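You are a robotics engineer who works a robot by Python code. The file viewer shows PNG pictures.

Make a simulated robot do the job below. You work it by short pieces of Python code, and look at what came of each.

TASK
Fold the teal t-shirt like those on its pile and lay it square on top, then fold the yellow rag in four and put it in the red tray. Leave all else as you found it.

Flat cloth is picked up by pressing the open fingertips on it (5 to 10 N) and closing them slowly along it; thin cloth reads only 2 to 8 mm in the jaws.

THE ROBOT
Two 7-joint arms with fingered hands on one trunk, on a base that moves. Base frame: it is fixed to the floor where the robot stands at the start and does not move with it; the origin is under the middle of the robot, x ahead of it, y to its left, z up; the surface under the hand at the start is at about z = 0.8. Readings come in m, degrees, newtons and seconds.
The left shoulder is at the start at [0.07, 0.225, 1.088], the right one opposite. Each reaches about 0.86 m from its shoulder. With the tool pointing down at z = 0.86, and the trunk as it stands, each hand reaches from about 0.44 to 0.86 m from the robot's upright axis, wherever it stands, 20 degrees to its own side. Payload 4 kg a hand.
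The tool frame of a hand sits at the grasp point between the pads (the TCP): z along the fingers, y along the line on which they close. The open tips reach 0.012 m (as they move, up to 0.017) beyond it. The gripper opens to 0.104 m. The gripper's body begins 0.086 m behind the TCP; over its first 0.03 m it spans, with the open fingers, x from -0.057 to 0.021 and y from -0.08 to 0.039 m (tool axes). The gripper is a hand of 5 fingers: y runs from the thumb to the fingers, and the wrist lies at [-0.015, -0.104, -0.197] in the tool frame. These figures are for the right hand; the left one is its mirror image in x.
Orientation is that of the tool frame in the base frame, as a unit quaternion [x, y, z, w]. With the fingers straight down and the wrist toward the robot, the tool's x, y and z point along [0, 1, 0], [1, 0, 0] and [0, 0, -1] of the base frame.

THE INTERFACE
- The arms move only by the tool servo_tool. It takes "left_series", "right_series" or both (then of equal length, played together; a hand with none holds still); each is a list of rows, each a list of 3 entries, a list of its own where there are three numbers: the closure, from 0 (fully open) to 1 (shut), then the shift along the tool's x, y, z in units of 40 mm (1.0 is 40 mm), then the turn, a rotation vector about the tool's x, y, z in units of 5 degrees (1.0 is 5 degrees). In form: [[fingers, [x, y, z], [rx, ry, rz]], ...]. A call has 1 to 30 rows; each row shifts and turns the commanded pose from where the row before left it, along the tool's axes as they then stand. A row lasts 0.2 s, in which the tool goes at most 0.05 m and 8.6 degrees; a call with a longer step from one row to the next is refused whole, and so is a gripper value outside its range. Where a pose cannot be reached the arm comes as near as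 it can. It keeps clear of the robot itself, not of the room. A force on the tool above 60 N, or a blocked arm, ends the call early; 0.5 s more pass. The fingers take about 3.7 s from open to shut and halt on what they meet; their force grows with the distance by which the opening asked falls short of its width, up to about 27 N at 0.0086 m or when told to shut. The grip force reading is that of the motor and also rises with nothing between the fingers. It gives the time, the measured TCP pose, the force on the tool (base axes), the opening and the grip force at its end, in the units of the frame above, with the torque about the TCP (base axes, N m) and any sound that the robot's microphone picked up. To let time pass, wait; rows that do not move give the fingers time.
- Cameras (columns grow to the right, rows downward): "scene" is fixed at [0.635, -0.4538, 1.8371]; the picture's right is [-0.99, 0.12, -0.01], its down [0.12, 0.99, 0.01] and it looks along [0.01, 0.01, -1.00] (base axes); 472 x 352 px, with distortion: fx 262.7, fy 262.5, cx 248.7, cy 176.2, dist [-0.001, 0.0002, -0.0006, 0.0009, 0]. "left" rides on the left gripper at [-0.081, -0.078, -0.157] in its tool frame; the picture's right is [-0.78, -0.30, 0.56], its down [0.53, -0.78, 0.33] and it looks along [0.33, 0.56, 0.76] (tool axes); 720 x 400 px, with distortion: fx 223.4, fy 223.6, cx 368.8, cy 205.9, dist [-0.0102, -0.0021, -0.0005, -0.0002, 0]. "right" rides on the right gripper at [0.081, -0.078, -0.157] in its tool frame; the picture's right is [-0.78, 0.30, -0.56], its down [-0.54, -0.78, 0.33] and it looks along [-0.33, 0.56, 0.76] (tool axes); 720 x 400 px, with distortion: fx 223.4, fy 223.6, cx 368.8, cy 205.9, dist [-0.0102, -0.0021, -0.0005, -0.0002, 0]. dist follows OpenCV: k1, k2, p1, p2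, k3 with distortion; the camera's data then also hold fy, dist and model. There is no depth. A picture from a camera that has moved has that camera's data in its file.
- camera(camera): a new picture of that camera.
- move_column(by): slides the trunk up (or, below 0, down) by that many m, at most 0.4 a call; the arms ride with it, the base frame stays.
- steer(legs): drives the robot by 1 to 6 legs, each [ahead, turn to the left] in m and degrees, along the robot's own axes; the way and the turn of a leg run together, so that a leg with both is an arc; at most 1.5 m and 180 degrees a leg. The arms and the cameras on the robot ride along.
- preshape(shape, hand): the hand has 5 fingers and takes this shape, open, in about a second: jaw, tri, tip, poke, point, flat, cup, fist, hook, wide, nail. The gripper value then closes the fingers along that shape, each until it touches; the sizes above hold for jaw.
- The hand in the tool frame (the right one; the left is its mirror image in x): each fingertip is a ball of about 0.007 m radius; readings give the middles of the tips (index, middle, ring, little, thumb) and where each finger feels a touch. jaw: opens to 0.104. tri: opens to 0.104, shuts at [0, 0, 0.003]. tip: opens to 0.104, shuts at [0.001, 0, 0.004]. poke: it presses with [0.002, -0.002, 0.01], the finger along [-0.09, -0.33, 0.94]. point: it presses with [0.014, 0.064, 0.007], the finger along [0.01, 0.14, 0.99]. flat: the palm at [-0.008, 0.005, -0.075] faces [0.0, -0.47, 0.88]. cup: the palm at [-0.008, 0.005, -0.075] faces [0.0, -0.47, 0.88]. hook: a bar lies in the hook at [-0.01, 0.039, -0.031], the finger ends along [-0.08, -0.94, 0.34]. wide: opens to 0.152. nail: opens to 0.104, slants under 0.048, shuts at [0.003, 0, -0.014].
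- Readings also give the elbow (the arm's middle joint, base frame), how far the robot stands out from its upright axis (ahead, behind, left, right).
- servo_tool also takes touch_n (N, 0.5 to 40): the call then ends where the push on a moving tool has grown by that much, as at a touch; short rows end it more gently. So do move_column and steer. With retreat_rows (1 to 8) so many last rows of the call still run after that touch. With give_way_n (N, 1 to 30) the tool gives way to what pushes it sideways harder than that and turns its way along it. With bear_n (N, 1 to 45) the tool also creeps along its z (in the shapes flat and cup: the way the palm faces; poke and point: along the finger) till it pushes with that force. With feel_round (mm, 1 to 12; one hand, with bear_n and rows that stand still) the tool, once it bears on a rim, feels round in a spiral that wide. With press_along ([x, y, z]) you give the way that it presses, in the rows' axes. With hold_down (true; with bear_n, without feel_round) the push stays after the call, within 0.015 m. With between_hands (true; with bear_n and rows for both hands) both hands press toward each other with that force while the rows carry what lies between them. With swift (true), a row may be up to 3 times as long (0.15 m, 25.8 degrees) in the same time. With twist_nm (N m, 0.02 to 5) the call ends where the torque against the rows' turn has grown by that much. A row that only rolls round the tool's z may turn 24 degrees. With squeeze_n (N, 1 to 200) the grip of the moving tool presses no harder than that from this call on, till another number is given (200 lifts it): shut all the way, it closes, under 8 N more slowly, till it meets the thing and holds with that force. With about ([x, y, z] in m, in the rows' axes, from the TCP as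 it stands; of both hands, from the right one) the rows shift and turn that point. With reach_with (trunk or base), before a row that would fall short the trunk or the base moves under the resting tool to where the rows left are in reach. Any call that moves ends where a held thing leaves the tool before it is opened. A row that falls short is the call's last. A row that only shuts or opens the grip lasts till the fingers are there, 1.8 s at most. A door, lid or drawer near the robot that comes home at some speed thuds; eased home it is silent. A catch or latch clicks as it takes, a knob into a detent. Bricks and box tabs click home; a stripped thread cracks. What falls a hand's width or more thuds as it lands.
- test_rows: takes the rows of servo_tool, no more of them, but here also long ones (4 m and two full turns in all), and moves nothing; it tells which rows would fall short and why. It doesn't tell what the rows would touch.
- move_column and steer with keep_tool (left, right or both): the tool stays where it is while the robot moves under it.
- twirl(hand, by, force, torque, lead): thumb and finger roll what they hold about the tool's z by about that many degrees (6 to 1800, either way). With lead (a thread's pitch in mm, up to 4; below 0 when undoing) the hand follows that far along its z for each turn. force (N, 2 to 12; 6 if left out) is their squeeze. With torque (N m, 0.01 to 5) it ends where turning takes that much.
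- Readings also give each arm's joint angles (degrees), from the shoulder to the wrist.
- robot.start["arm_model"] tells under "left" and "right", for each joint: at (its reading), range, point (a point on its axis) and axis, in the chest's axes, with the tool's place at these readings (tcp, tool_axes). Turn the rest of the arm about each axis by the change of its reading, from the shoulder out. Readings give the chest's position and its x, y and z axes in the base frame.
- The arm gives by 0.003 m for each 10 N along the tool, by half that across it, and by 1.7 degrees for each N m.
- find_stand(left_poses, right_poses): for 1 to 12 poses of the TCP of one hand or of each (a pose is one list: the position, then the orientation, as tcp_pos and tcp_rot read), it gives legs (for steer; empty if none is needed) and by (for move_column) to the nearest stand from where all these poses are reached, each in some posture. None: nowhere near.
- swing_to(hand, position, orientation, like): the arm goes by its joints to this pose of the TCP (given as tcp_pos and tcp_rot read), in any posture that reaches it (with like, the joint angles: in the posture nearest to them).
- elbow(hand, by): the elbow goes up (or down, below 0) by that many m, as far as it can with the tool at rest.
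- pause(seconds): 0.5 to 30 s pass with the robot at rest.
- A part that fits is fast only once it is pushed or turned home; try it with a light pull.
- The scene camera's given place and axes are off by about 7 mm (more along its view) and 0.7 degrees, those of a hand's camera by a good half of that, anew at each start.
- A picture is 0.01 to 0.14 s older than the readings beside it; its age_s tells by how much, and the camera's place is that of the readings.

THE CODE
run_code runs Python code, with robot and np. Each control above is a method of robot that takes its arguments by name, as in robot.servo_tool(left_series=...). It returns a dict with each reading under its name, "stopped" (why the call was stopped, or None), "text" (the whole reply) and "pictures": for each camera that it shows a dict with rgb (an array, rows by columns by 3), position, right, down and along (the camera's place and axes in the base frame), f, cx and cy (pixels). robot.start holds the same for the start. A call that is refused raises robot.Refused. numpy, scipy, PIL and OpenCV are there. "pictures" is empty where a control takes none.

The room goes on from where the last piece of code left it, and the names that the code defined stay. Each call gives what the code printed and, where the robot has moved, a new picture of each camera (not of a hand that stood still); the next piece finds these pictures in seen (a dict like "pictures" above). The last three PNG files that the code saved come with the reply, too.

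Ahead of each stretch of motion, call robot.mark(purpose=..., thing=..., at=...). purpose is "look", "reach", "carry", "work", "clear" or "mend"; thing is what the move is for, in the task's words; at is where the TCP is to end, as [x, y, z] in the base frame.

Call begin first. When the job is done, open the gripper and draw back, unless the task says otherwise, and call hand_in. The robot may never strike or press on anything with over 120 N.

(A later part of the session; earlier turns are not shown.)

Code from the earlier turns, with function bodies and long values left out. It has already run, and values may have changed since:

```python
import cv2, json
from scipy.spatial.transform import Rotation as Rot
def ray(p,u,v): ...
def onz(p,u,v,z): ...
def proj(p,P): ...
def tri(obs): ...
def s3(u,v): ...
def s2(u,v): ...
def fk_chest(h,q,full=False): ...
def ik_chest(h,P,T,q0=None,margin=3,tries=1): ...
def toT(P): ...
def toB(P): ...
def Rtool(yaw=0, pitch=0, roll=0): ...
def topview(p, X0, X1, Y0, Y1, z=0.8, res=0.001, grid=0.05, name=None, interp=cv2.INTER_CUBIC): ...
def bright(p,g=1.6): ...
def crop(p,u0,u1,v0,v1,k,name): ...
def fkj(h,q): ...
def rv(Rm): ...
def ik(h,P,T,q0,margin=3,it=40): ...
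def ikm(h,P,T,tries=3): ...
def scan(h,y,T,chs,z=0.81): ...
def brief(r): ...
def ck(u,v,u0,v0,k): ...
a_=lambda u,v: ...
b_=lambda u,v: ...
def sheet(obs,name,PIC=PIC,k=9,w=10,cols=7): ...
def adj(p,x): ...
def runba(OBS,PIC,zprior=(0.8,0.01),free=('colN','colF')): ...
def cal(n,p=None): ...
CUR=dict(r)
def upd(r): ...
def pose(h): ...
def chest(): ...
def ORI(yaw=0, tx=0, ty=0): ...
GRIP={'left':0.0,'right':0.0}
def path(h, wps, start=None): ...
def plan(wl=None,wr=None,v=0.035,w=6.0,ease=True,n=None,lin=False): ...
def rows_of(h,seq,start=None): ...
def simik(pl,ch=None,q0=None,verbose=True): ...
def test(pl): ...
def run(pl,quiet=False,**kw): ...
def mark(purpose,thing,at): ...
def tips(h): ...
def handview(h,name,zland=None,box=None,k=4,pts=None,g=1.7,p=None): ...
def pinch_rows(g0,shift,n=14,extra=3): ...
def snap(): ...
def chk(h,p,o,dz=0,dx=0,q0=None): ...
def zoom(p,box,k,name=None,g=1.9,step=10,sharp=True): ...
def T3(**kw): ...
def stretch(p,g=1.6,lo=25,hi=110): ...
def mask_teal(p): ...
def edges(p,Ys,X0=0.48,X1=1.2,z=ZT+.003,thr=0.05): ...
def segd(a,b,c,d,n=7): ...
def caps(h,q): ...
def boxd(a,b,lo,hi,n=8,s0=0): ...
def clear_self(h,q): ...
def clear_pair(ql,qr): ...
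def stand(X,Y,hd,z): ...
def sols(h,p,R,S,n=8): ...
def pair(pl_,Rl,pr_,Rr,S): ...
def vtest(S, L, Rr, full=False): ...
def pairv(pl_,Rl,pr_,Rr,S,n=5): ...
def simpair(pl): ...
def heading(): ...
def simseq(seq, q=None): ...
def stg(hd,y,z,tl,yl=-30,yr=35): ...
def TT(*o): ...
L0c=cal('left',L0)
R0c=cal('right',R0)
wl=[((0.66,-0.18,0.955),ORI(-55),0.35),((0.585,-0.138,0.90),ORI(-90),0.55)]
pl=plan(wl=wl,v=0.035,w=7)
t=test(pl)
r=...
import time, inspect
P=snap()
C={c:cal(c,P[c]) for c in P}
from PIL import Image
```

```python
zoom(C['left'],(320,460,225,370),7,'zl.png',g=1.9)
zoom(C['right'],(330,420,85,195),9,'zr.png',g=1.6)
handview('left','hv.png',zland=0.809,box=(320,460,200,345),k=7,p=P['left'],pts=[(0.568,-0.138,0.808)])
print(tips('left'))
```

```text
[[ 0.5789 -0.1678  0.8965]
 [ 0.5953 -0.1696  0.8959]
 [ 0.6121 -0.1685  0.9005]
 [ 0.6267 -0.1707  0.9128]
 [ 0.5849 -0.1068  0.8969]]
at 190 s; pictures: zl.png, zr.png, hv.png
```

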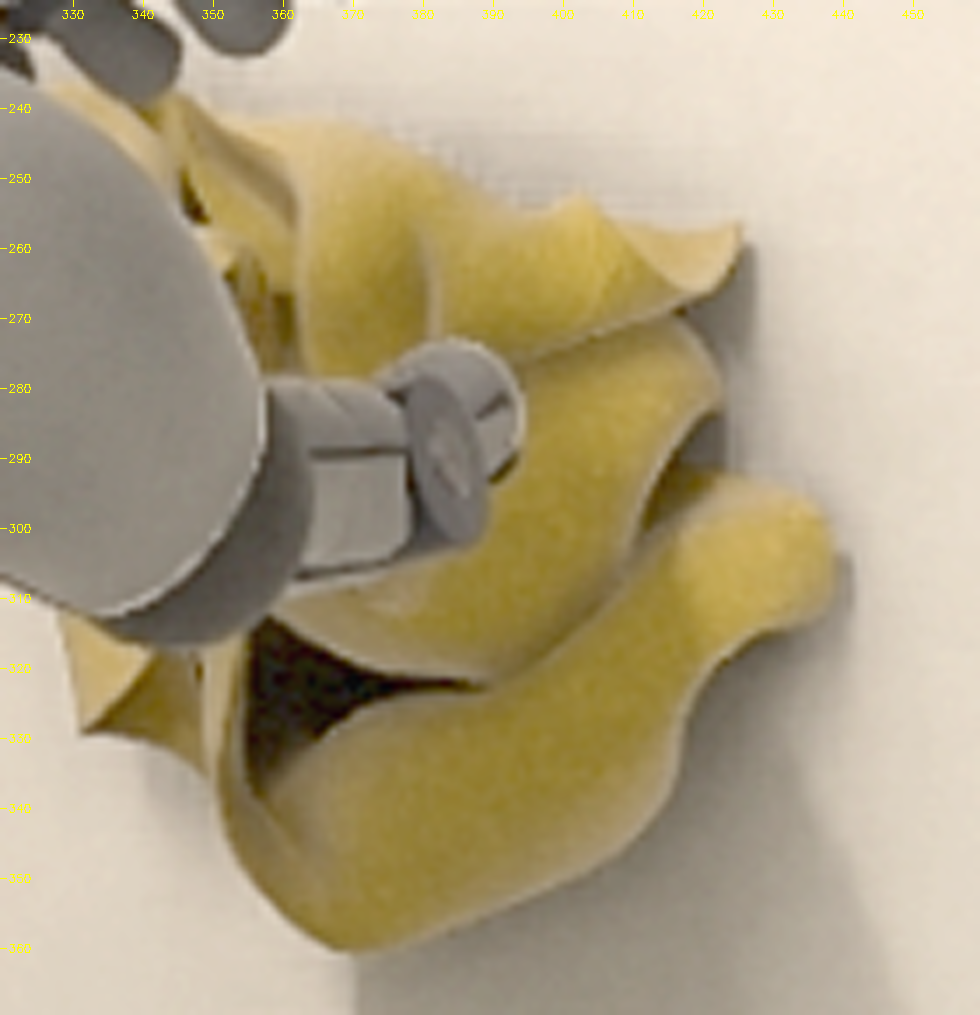

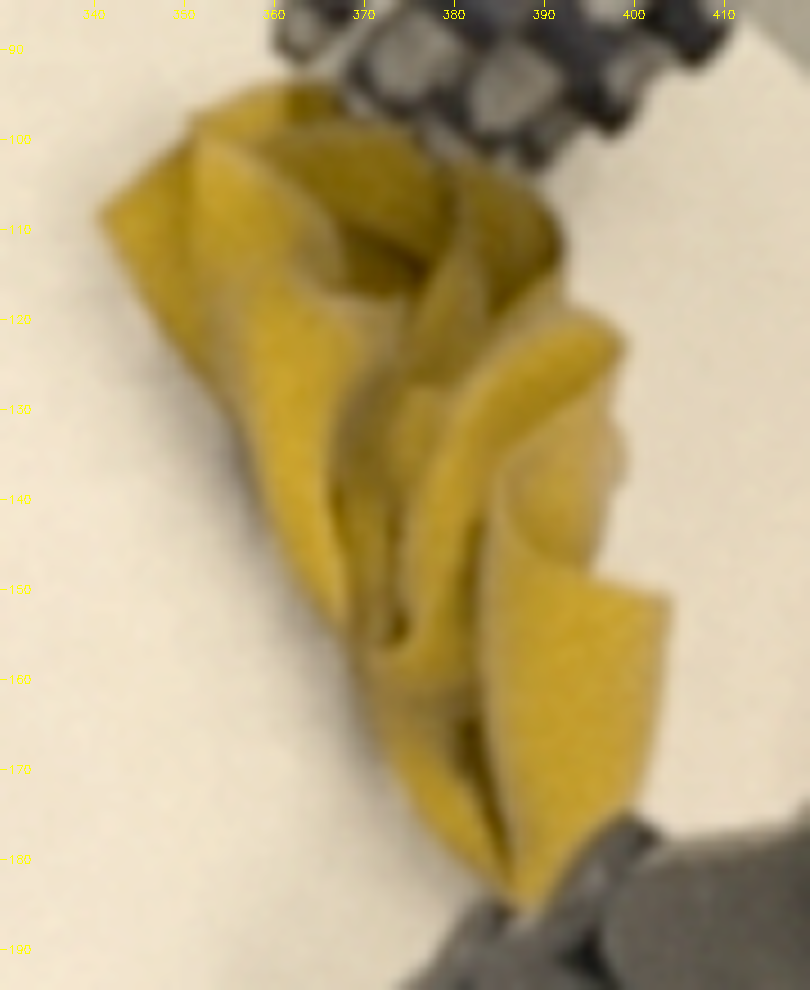

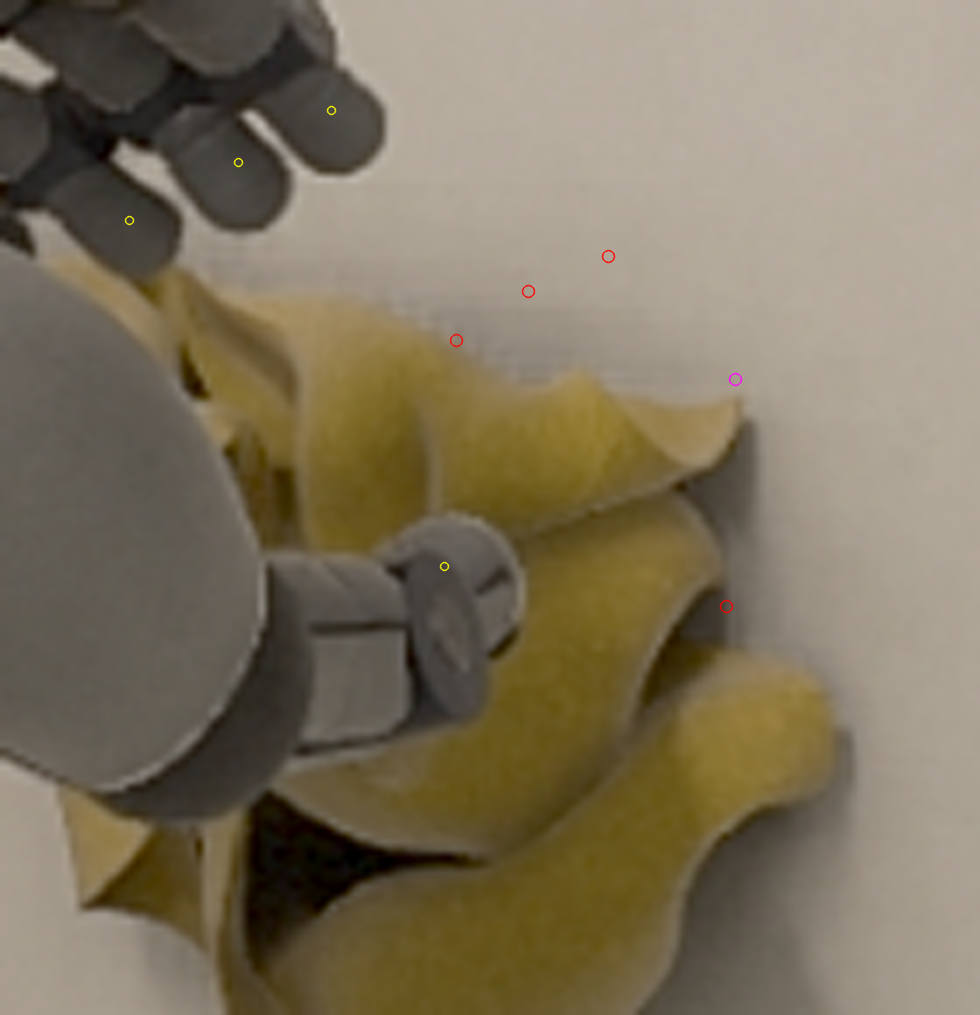

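```python
L=C['left'];R_=C['right']
print('tip',TT((L,425.5,256.5),(R_,340.5,108.5)))
print('peak',TT((L,403,253),(R_,351,99)))
for nm,(u,v) in dict(pleat=(419,267),rollend=(422.5,281),rolltop=(416,271),roll2=(412,293),shadowtip=(427,259),shadowroll=(423.5,284),far=(438,302)).items():
    print(nm,[np.round(toT(onz(L,u,v,z)),3) for z in (0.801,0.815,0.83)])
print('cam',toT(L['position']),toT(R_['position']))
names=[k for k,v in globals().items() if isinstance(v,dict) and 'left' in v and isinstance(v['left'],dict) and 'rgb' in v['left']]
for k in names: print(k,np.round(toT(globals()[k]['left']['position']),3))
names=[k for k,v in globals().items() if isinstance(v,dict) and 'rgb' in v]
for k in names: print(k,np.round(toT(globals()[k]['position']),3))
```

```text
tip (array([ 0.5699, -0.1361,  0.8035]), array([0.0002, 0.0002]))
peak (array([ 0.5779, -0.1391,  0.8412]), array([0.0021, 0.0021]))
pleat [array([ 0.583, -0.129,  0.801]), array([ 0.579, -0.126,  0.815]), array([ 0.574, -0.122,  0.83 ])]
rollend [array([ 0.586, -0.114,  0.801]), array([ 0.581, -0.111,  0.815]), array([ 0.577, -0.107,  0.83 ])]
rolltop [array([ 0.588, -0.127,  0.801]), array([ 0.584, -0.123,  0.815]), array([ 0.579, -0.119,  0.83 ])]
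roll2 [array([ 0.603, -0.107,  0.801]), array([ 0.598, -0.104,  0.815]), array([ 0.592, -0.101,  0.83 ])]
shadowtip [array([ 0.57 , -0.133,  0.801]), array([ 0.566, -0.129,  0.815]), array([ 0.562, -0.125,  0.83 ])]
shadowroll [array([ 0.586, -0.11 ,  0.801]), array([ 0.582, -0.107,  0.815]), array([ 0.577, -0.104,  0.83 ])]
far [array([ 0.58 , -0.087,  0.801]), array([ 0.575, -0.086,  0.815]), array([ 0.571, -0.084,  0.83 ])]
cam [ 0.5023 -0.0586  1.0591] [ 0.5407 -0.5429  1.1271]
seen [ 0.504 -0.059  1.056]
P [ 0.504 -0.059  1.056]
C [ 0.502 -0.059  1.059]
P_strip [ 0.545 -0.456  1.085]
P_fold [ 0.772 -1.162  1.014]
P_pile [ 0.715 -1.452  1.095]
P_done [ 0.677 -1.213  1.128]
S0 [ 0.686 -0.373  1.837]
L0 [ 0.545 -0.022  1.199]
R0 [ 0.342 -0.185  1.09 ]
L1 [ 0.022 -0.544  1.199]
R1 [-0.156 -0.356  1.09 ]
L2 [ 0.53  -1.118  1.198]
R2 [ 0.27  -1.095  1.09 ]
S2 [ 0.686 -0.373  1.837]
L3 [ 0.686 -0.83   1.199]
R3 [ 0.461 -0.961  1.09 ]
S3 [ 0.686 -0.373  1.837]
Sc [ 0.686 -0.37   1.829]
Sm [ 0.686 -0.373  1.837]
L0c [ 0.545 -0.023  1.201]
R0c [ 0.343 -0.185  1.088]
L [ 0.502 -0.059  1.059]
R_ [ 0.541 -0.543  1.127]
at 190 s; pictures: none, as the robot has not moved
```

```python
def epi(p,rays,box,k,name,g=1.8,pts=None):
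    big=zoom(p,box,k,None,g=g);u0,u1,v0,v1=box
    cols=[(255,0,0),(0,0,255),(0,200,0),(255,0,255),(0,200,200)]
    for i,(q,u,v) in enumerate(rays):
        for z in (0.80,0.81,0.82,0.83,0.84,0.85):
            a,b=proj(p,onz(q,u,v,z))[0]
            cv2.circle(big,(int((a-u0+.5)*k),int((b-v0+.5)*k)),3 if z!=0.8 else 5,cols[i%5],1,cv2.LINE_AA)
    if name: Image.fromarray(big).save(name)
    return big
rays=[(L,425.5,256.5),(L,403,253),(L,419,267),(L,422.5,281),(L,438,302)]
c=proj(R0c,toB((0.6,-0.13,0.815)))[0];print(c)
epi(R0c,rays,(int(c[0])-45,int(c[0])+45,int(c[1])-45,int(c[1])+45),11,'e1.png')
epi(R_,rays,(330,385,85,140),17,'e2.png',g=1.6)
c=proj(L0c,toB((0.6,-0.13,0.815)))[0];print(c)
epi(L0c,rays,(int(c[0])-45,int(c[0])+45,int(c[1])-45,int(c[1])+45),11,'e3.png')
```

```text
[309.7973 125.7769]
[595.1911 232.699 ]
at 190 s; pictures: e1.png, e2.png, e3.png
```

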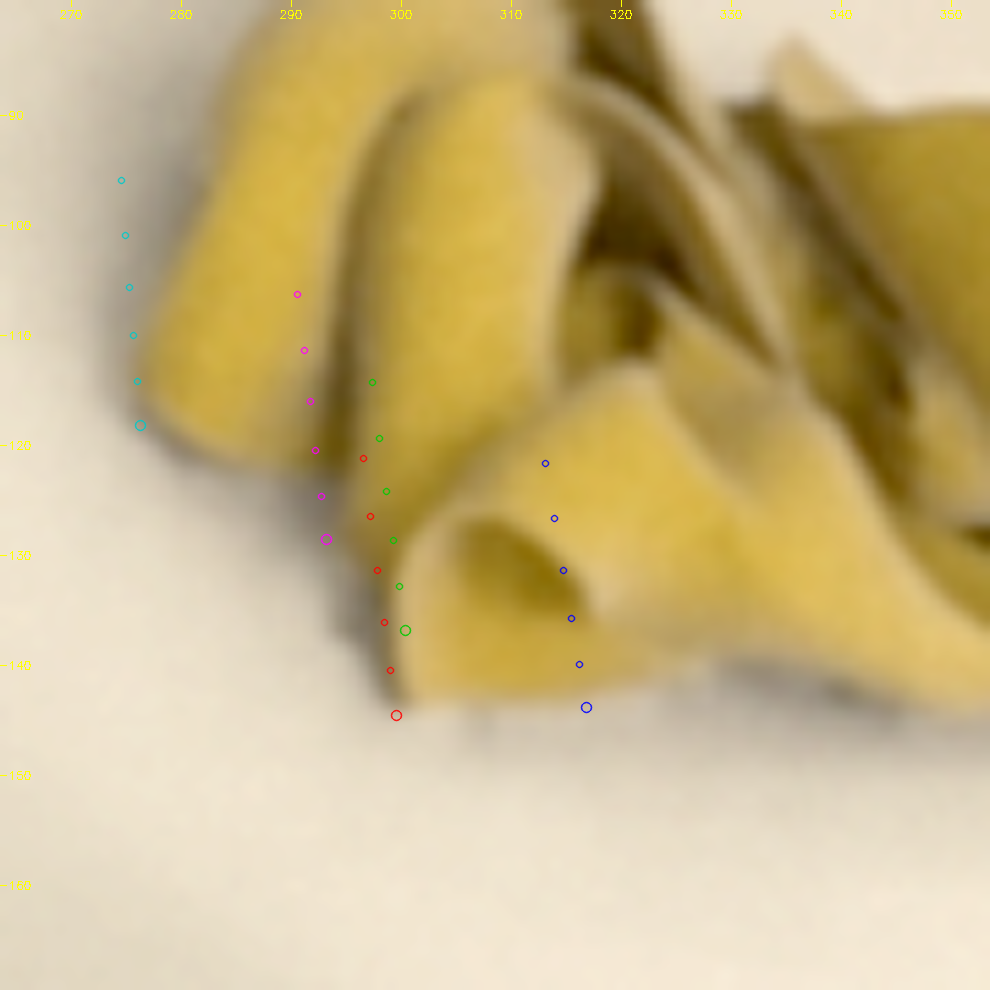

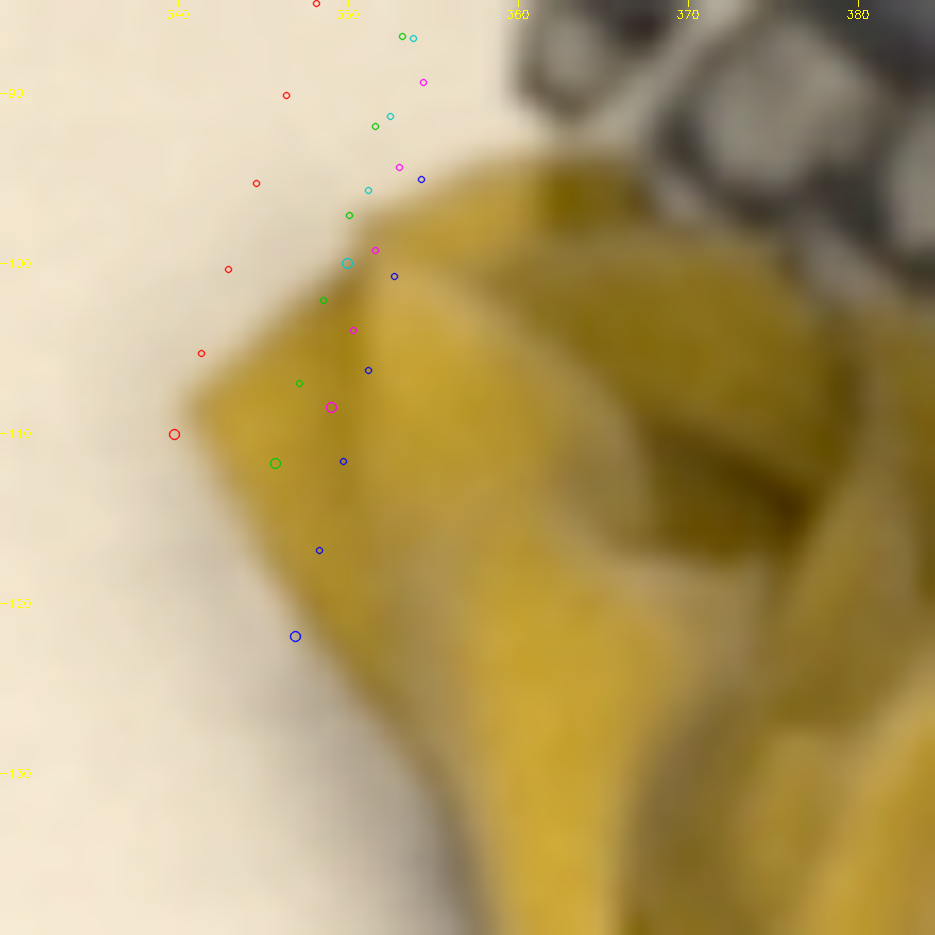

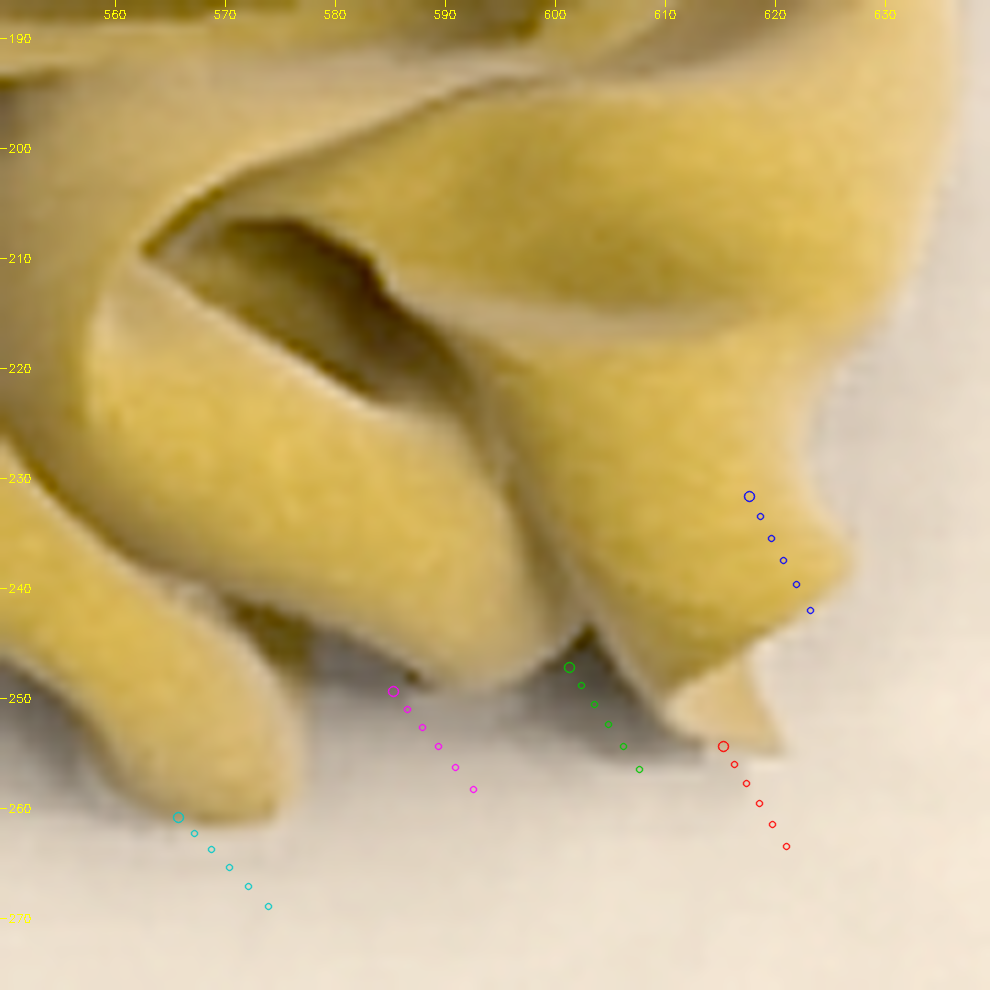

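```python
Rg=ORI(-78,18,0);pg=np.array([0.5815,-0.139,0.8158])
pl=plan(wl=[(pg-Rg[:,2]*0.035,Rg,0.55),(pg,Rg,0.55)],v=0.022,w=5)
simik(pl);t=test(pl)
Tl=np.array(CUR['left_fingertips'])@Rg.T+pg;print(Tl)
if 'every row is in reach' in t['text']:
    mark('reach','yellow rag',pg)
    r=run(pl)
    print(tips('left'))
    P=snap();handview('left','hv.png',box=(300,460,170,330),k=6,p=P['left'])
```

```text
left n 8 max err mm 0.2 at 0 q [  57.   71. -106.  112.  102.  -13.  -79.] elbow [0.3325 0.1234 1.1986]
every row is in reach
left fingertips at the last pose, as now bent (base frame): [[0.558, -0.239, 0.812], [0.574, -0.238, 0.817], [0.588, -0.237, 0.826], [0.599, -0.237, 0.842], [0.558, -0.178, 0.811]]
[[ 0.583  -0.1694  0.8124]
 [ 0.5988 -0.1677  0.8168]
 [ 0.6128 -0.1633  0.8262]
 [ 0.6231 -0.1624  0.8424]
 [ 0.5763 -0.1085  0.8108]]
t 191.7 stopped None base [0.1836, -0.4517, 1.1] chest [0.1836, -0.4525, 1.2692]
  left T [ 0.5817 -0.1388  0.8159] F [ 0.3  0.1 -1.3] w 0.047 gf 0.0 q [59.3, 71.2, -108.0, 111.7, 101.1, -12.8, -77.8]
  right T [ 0.6274 -0.4717  0.9732] F [-1.1  3.2 -0.8] w 0.094 gf 0.1 q [50.1, 54.2, -64.9, 127.7, 74.5, -60.0, -12.3]
[[ 0.583  -0.1692  0.8123]
 [ 0.5988 -0.1677  0.8167]
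 [ 0.6129 -0.1633  0.826 ]
 [ 0.6233 -0.1625  0.8422]
 [ 0.5766 -0.1083  0.811 ]]
at 192 s; pictures: scene, left, hv.png
```

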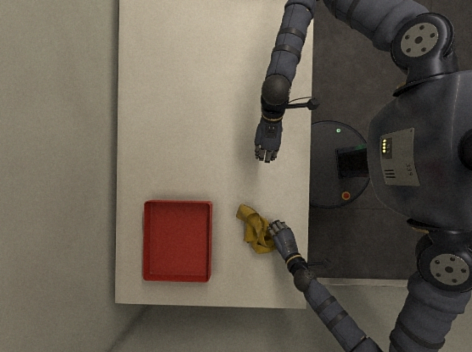

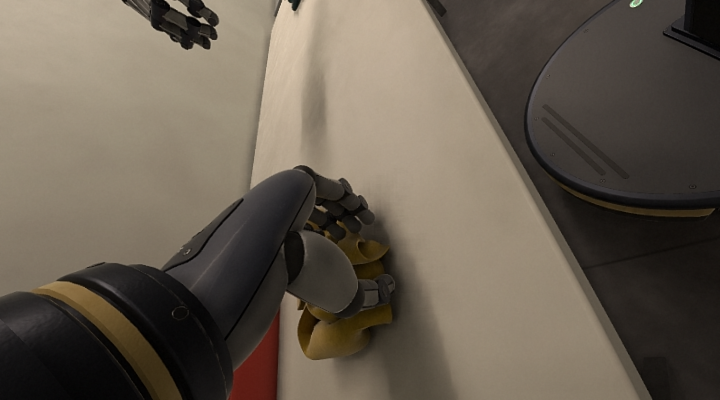

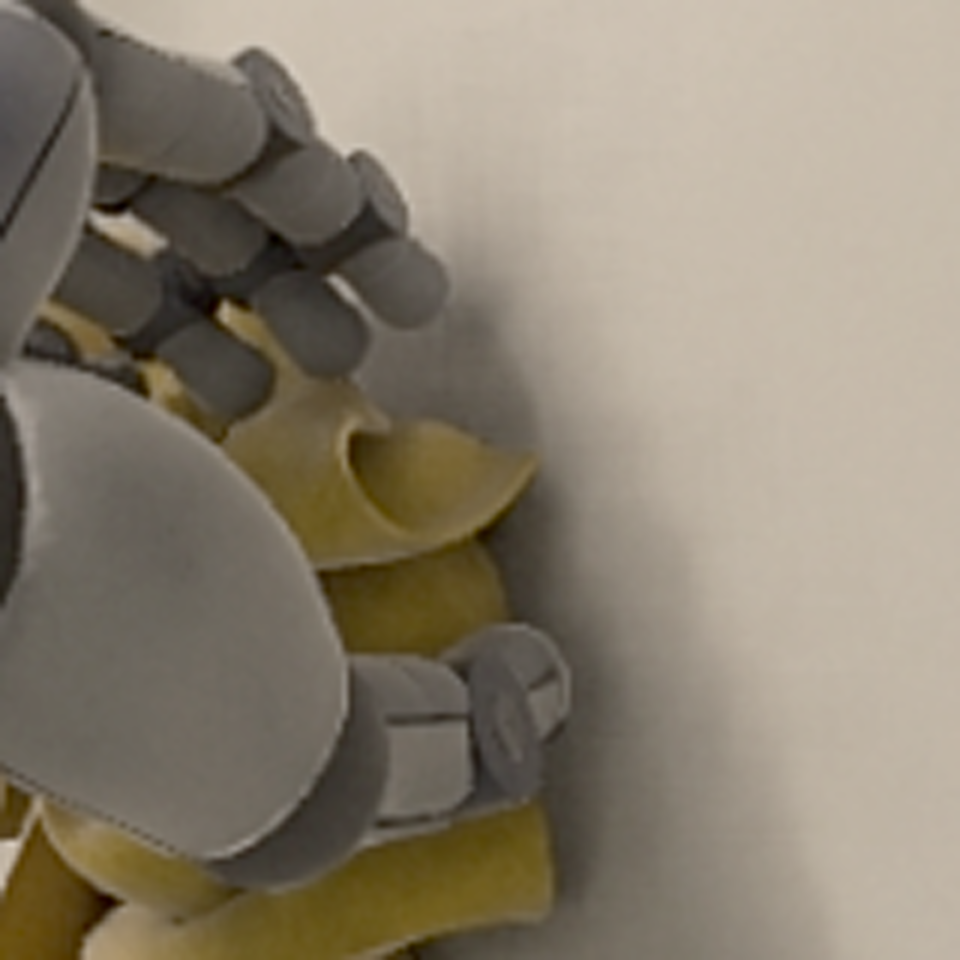

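```python
gs=np.linspace(0.55,1,11)[1:]
dx=np.array([-0.002,-0.0015,-0.0005,0,0,0.001,0.0015,0.0015,0.0005,0])
rows=[[float(g),[float(d/0.04),0,0],[0,0,0]] for g,d in zip(gs,dx)]+[[1.0,[0,0,0],[0,0,0]]]*2
mark('work','yellow rag',pg)
r=upd(robot.servo_tool(left_series=rows,squeeze_n=16));GRIP['left']=1.0;brief(r)
print(r['text'][:1500])
P=snap();handview('left','hv.png',box=(300,460,170,330),k=6,p=P['left'])
```

```text
t 195.4 stopped None base [0.1836, -0.4517, 1.1] chest [0.1836, -0.4526, 1.2692]
  left T [ 0.5812 -0.1384  0.8161] F [-0.1 -1.  -1.6] w 0.0056 gf 15.8 q [59.1, 71.4, -107.7, 111.8, 101.1, -12.9, -77.9]
  right T [ 0.6274 -0.4718  0.9731] F [-0.9  3.3 -0.8] w 0.094 gf 0.1 q [50.1, 54.2, -64.9, 127.7, 74.5, -60.0, -12.3]
t: 195.4
left_tcp_pos: [0.56, -0.2082, 0.8161]
left_tcp_rot: [0.987, 0.042, 0.153, 0.023]
left_ft_force: [-0.2, -1.0, -1.6]
left_mean force: [-0.23, -0.83, -1.62]
left_moment: [-0.17, -0.1, 0.06]
left_grip_width: 0.0056
left_grasp_force: 15.8
left_shape: jaw
left_fingertips: [[-0.0052, 0.0123, 0.0044], [0.0113, 0.0081, 0.002], [0.0264, 0.0074, 0.0004], [0.0421, 0.0081, -0.0116], [-0.0015, -0.0011, -0.0002]]
left_joint angles: [59.1, 71.4, -107.7, 111.8, 101.1, -12.9, -77.9]
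left_elbow: [0.347, 0.082, 1.201]
right_tcp_pos: [0.5652, -0.5447, 0.9731]
right_tcp_rot: [0.098, 0.995, 0.002, 0.0]
right_ft_force: [-0.5, 3.4, -0.8]
right_mean force: [-0.6, 3.43, -0.76]
right_moment: [-0.47, -0.12, 0.18]
right_grip_width: 0.094
right_grasp_force: 0.1
right_shape: jaw
right_fingertips: [[0.0064, 0.0538, 0.0037], [-0.0112, 0.0545, 0.0045], [-0.0283, 0.0551, -0.0006], [-0.0435, 0.0528, -0.0167], [0.0006, -0.0549, 0.0027]]
right_joint angles: [50.1, 54.2, -64.9, 127.7, 74.5, -60.0, -12.3]
right_elbow: [0.427, -0.931, 1.143]
left joints allow a turn about the tool's z of: [210.0, 0.0]
trunk travel left (down, up): [-0.764, 0.176]
robot x, y, heading: [0.1836, -0.4517, 1.1]
stands out: [0.44, 0.27, 0.6, 0.55]
chest position: [0.1836, -0.4526, 1.2692]
chest axes: [[0.9998, 0.0174, -0.0001], [-0.0174, 0.9998, 0.0], [0.0001, 0.0, 1.0]]
at 195 s; pictures: scene, left, hv.png
```

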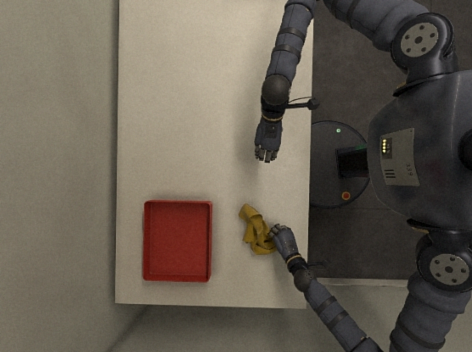

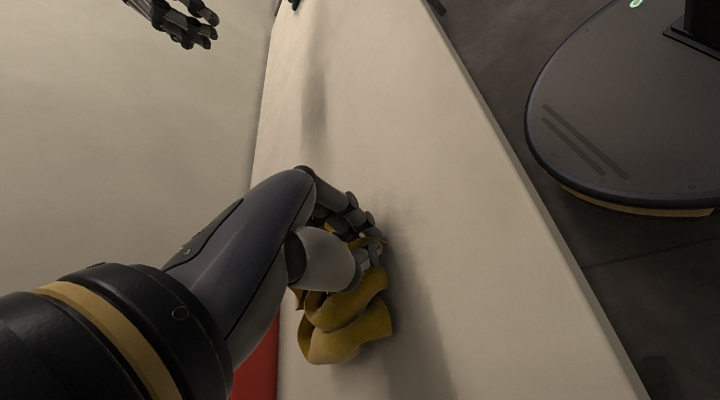

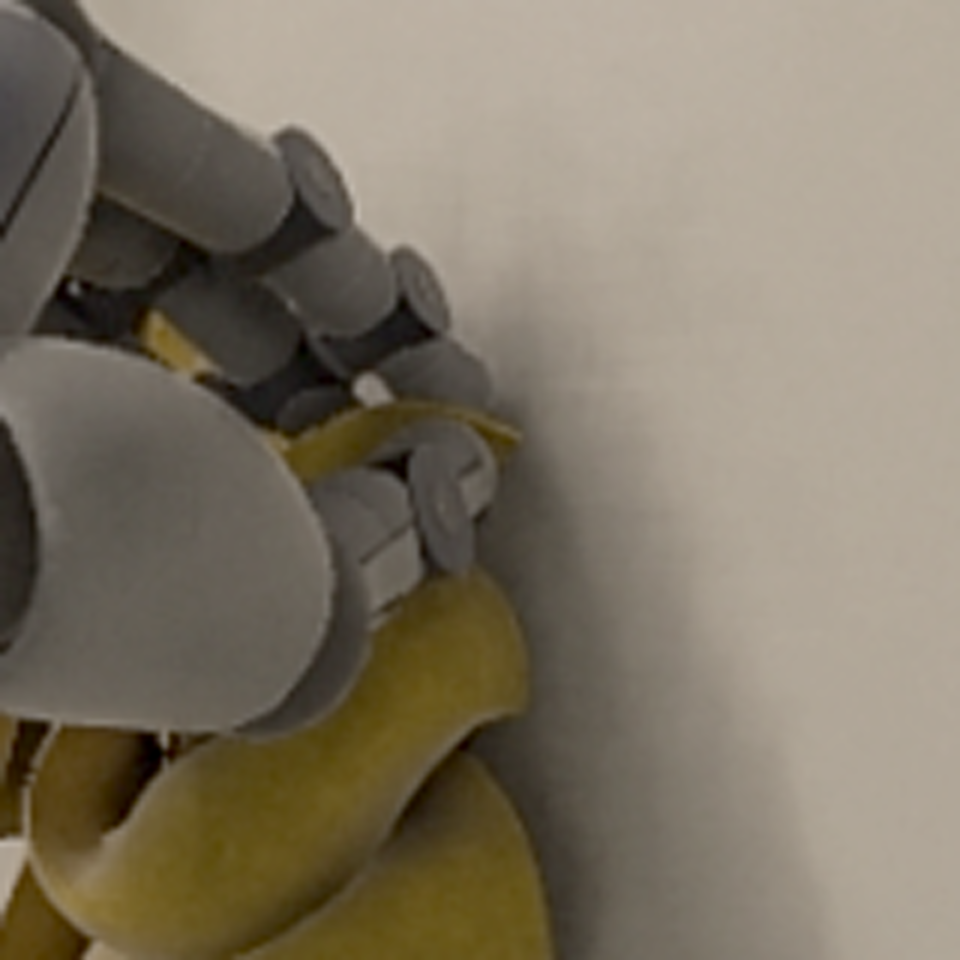

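```python
p0,R0_l=pose('left')
from scipy.spatial.transform import Slerp
def mixR(A,B,s): return Slerp([0,1],Rot.from_matrix(np.array([A,B])))(s).as_matrix()
for Re,pe in [(ORI(0,0,-55),(0.69,-0.25,1.25)),(ORI(-10,25,-55),(0.69,-0.25,1.25)),(ORI(0,15,-70),(0.69,-0.25,1.25)),(ORI(0,30,-45),(0.70,-0.25,1.25))]:
    wl=[((0.60,-0.145,0.89),mixR(R0_l,Re,0.08),1.0),((0.65,-0.19,1.06),mixR(R0_l,Re,0.5),1.0),(pe,Re,1.0)]
    pl=plan(wl=wl,v=0.03,w=6)
    print(np.round(Re.T,2).tolist());simik(pl);t=test(pl)
print({j:(d['range']) for j,d in enumerate(robot.start['arm_model']['left']['joints'])} if 'joints' in robot.start['arm_model']['left'] else robot.start['arm_model']['left'])
```

```text
[[0.0, 0.57, -0.82], [1.0, 0.0, 0.0], [0.0, -0.82, -0.57]]
left n 22 max err mm 0.2 at 21 q [108.  70. -94. 123. 105. -35.  63.] elbow [0.3553 0.1243 1.3077]
every row is in reach
left fingertips at the last pose, as now bent (base frame): [[0.666, -0.338, 1.253], [0.663, -0.327, 1.24], [0.664, -0.316, 1.228], [0.667, -0.298, 1.223], [0.654, -0.331, 1.252]]
[[0.35, 0.6, -0.72], [0.87, 0.09, 0.49], [0.36, -0.79, -0.49]]
left n 21 max err mm 0.3 at 20 q [ 143.   69. -146.  136.  154.   16.   -7.] elbow [0.3216 0.1198 1.3619]
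every row is in reach
left fingertips at the last pose, as now bent (base frame): [[0.664, -0.337, 1.259], [0.667, -0.326, 1.246], [0.672, -0.316, 1.235], [0.676, -0.297, 1.23], [0.653, -0.332, 1.252]]
[[0.14, 0.35, -0.93], [0.97, 0.14, 0.2], [0.2, -0.93, -0.32]]
left n 24 max err mm 0.2 at 17 q [ 134.   72. -138.  131.  138.    6.   28.] elbow [0.3235 0.1255 1.3386]
every row is in reach
left fingertips at the last pose, as now bent (base frame): [[0.666, -0.336, 1.257], [0.665, -0.329, 1.241], [0.667, -0.322, 1.227], [0.669, -0.306, 1.217], [0.654, -0.331, 1.252]]
[[0.19, 0.71, -0.67], [0.87, 0.19, 0.45], [0.45, -0.67, -0.59]]
left n 21 max err mm 0.3 at 8 q [ 83.  72. -73. 139.  37. -39. 105.] elbow [0.3504 0.1277 1.2614]
every row is in reach
left fingertips at the last pose, as now bent (base frame): [[0.675, -0.338, 1.257], [0.676, -0.325, 1.245], [0.679, -0.313, 1.235], [0.679, -0.294, 1.232], [0.664, -0.333, 1.251]]
{'at': [83.63, 4.93, -51.63, 80.32, 39.31, -106.56, 52.05], 'range': [[-66.0, 170.0], [-23.0, 147.0], [-147.0, 147.0], [2.0, 144.0], [-164.0, 164.0], [-115.0, 115.0], [-172.0, 172.0]], 'point': [[0.0698, 0.1552, 0.0001], [0.0698, 0.2252, 0.0], [0.1679, 0.2337, -0.0109], [0.3993, 0.2379, -0.0242], [0.4482, 0.1673, 0.0293], [0.5115, 0.008, 0.1521], [0.5445, 0.008, 0.1081]], 'axis': [[0.0, -1.0, 0.0001], [0.1109, 0.0001, 0.9938], [-0.9902, -0.086, 0.1105], [-0.0339, -0.6185, -0.785], [-0.3004, 0.7555, -0.5823], [-0.6301, -0.6155, -0.4735], [-0.6008, 0.0, 0.7994]], 'slides': [False, False, False, False, False, False, False], 'tcp': [0.6157, -0.007, -0.0453], 'tool_axes': [[-0.0005, 1.0, -0.0004], [1.0, 0.0005, -0.0013], [-0.0013, -0.0004, -1.0]]}
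at 195 s; pictures: scene
```

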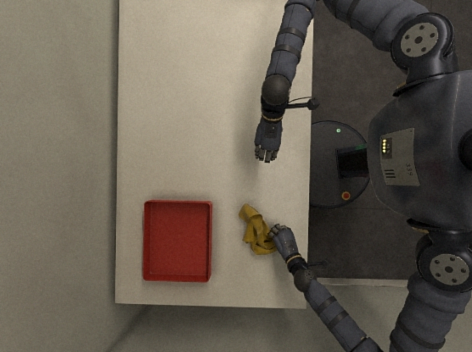

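```python
Re=ORI(0,0,-55);pe=(0.69,-0.25,1.25)
wl=[((0.60,-0.145,0.89),mixR(R0_l,Re,0.08),1.0),((0.65,-0.19,1.06),mixR(R0_l,Re,0.5),1.0),(pe,Re,1.0)]
pl=plan(wl=wl,v=0.03,w=6)
mark('work','yellow rag',pe)
r=run(pl)
time.sleep(1.5)
P=snap();C={c:cal(c,P[c]) for c in P}
Image.fromarray(bright(P['left'],1.5)['rgb']).resize((1440,800),Image.LANCZOS).save('l.png')
Image.fromarray(bright(P['right'],1.5)['rgb']).resize((1440,800),Image.LANCZOS).save('r.png')
zoom(P['scene'],(190,330,160,300),7,'s.png',g=1.4)
```

```text
t 200.3 stopped None base [0.1836, -0.4517, 1.1] chest [0.1836, -0.4528, 1.2693]
  left T [ 0.69   -0.2483  1.2505] F [ 0.1 -0.5 -0.6] w 0.005 gf 16.0 q [108.4, 70.8, -95.0, 123.0, 106.2, -34.1, 62.5]
  right T [ 0.6274 -0.472   0.9731] F [-1.4  2.3 -0.3] w 0.094 gf 0.0 q [50.0, 54.1, -64.8, 127.6, 74.5, -60.1, -12.3]
at 202 s; pictures: scene, left, l.png, r.png, s.png
```

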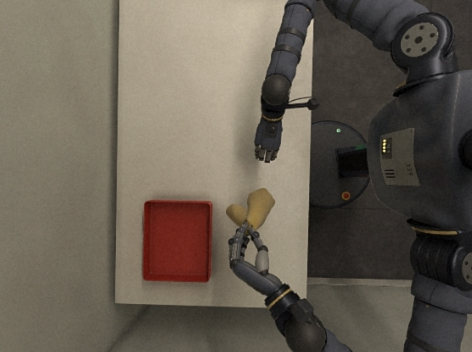

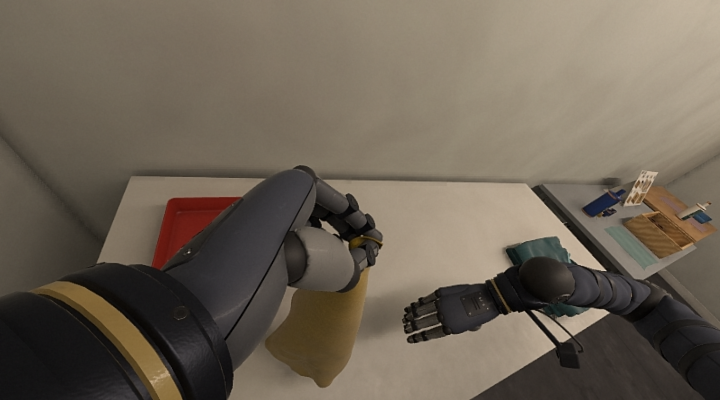

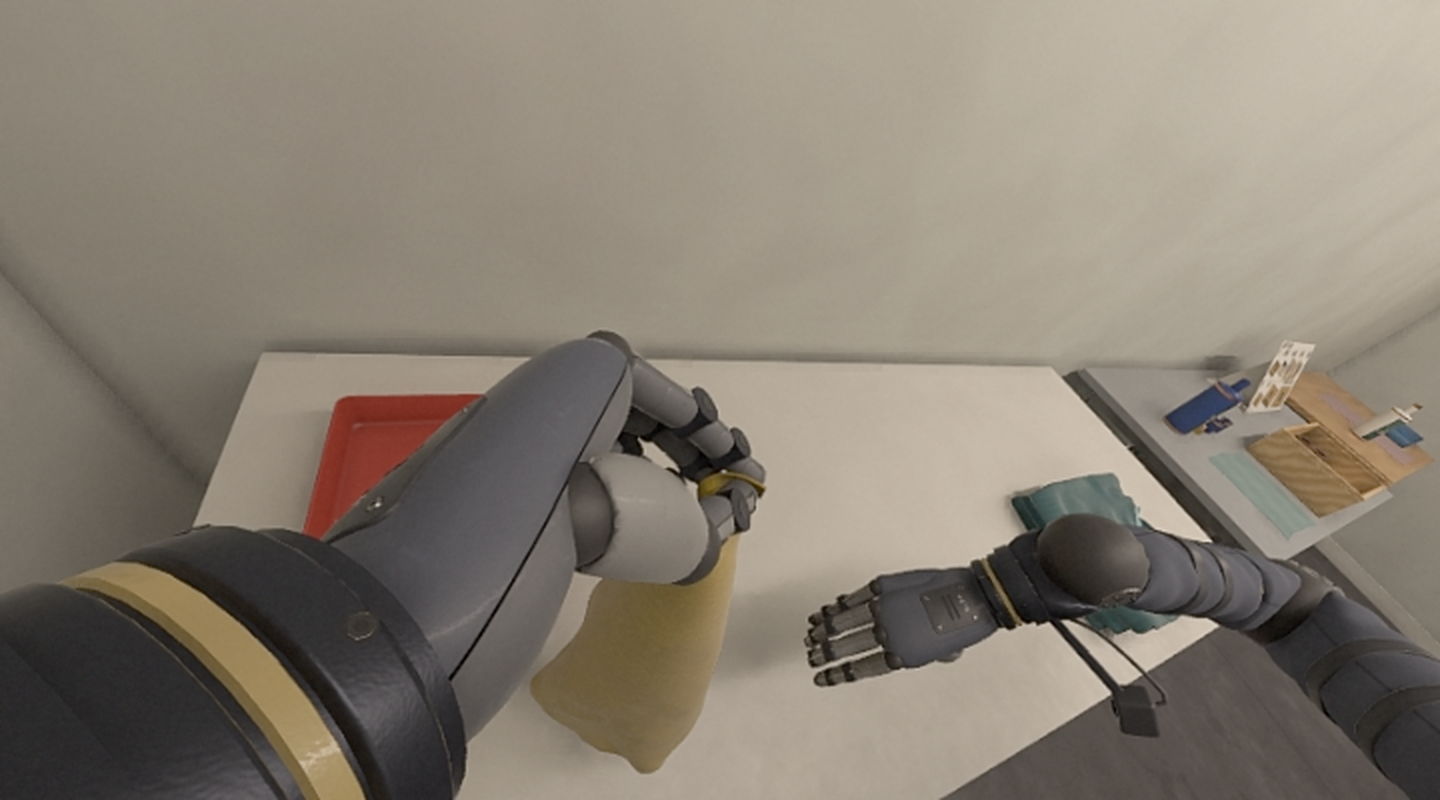

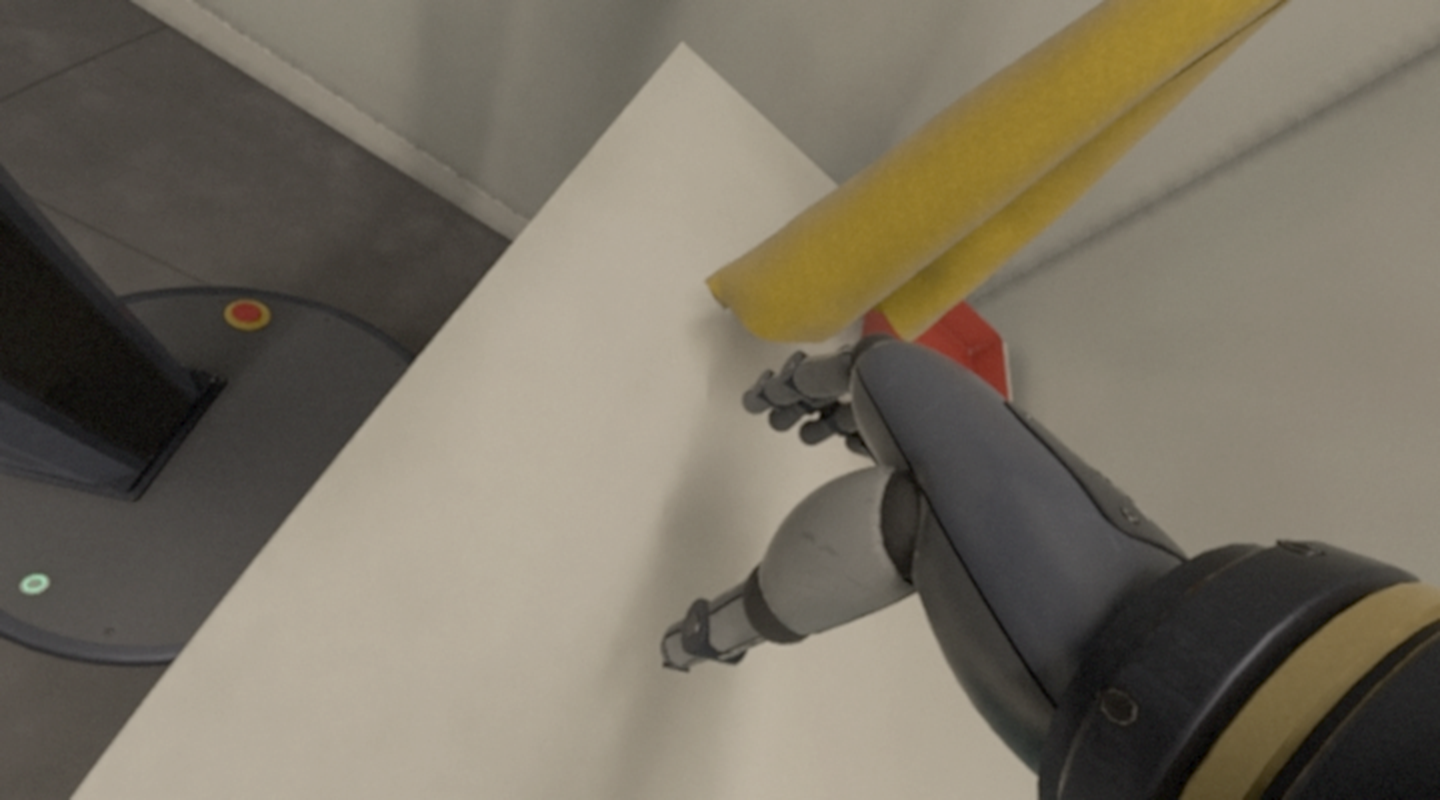

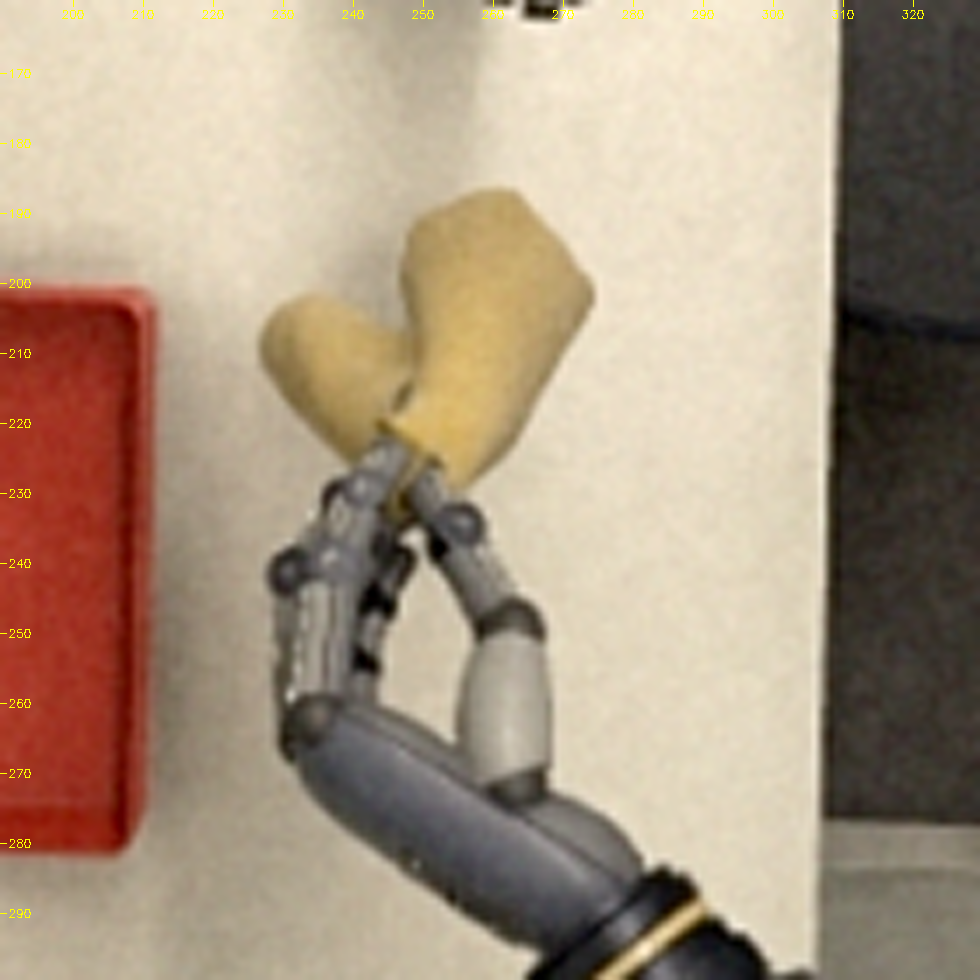

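```python
P2=snap();print(np.abs(P2['right']['rgb'].astype(int)-P['right']['rgb']).mean())
P=P2;C={c:cal(c,P[c]) for c in P}
zoom(C['right'],(340,560,40,190),6,'zr.png',g=1.3)
zoom(C['left'],(255,385,255,395),7,'zl.png',g=1.5)
L=C['left'];R_=C['right'];S=C['scene']
print(TT((L,325,386),(S,274.5,201.5)))
print(TT((L,325,386),(R_,353,140)))
print(TT((S,274.5,201.5),(R_,353,140)))
print(TT((S,232,202),(R_,452,168)))
```

```text
6.388362268518518
(array([ 0.6017, -0.2652,  0.8596]), array([0.0003, 0.0003]))
(array([ 0.6031, -0.2637,  0.8697]), array([0.0017, 0.0017]))
(array([ 0.6036, -0.2667,  0.8723]), array([0.0006, 0.0006]))
(array([ 0.7518, -0.2695,  0.9497]), array([0.0003, 0.0003]))
at 204 s; pictures: zr.png, zl.png
```

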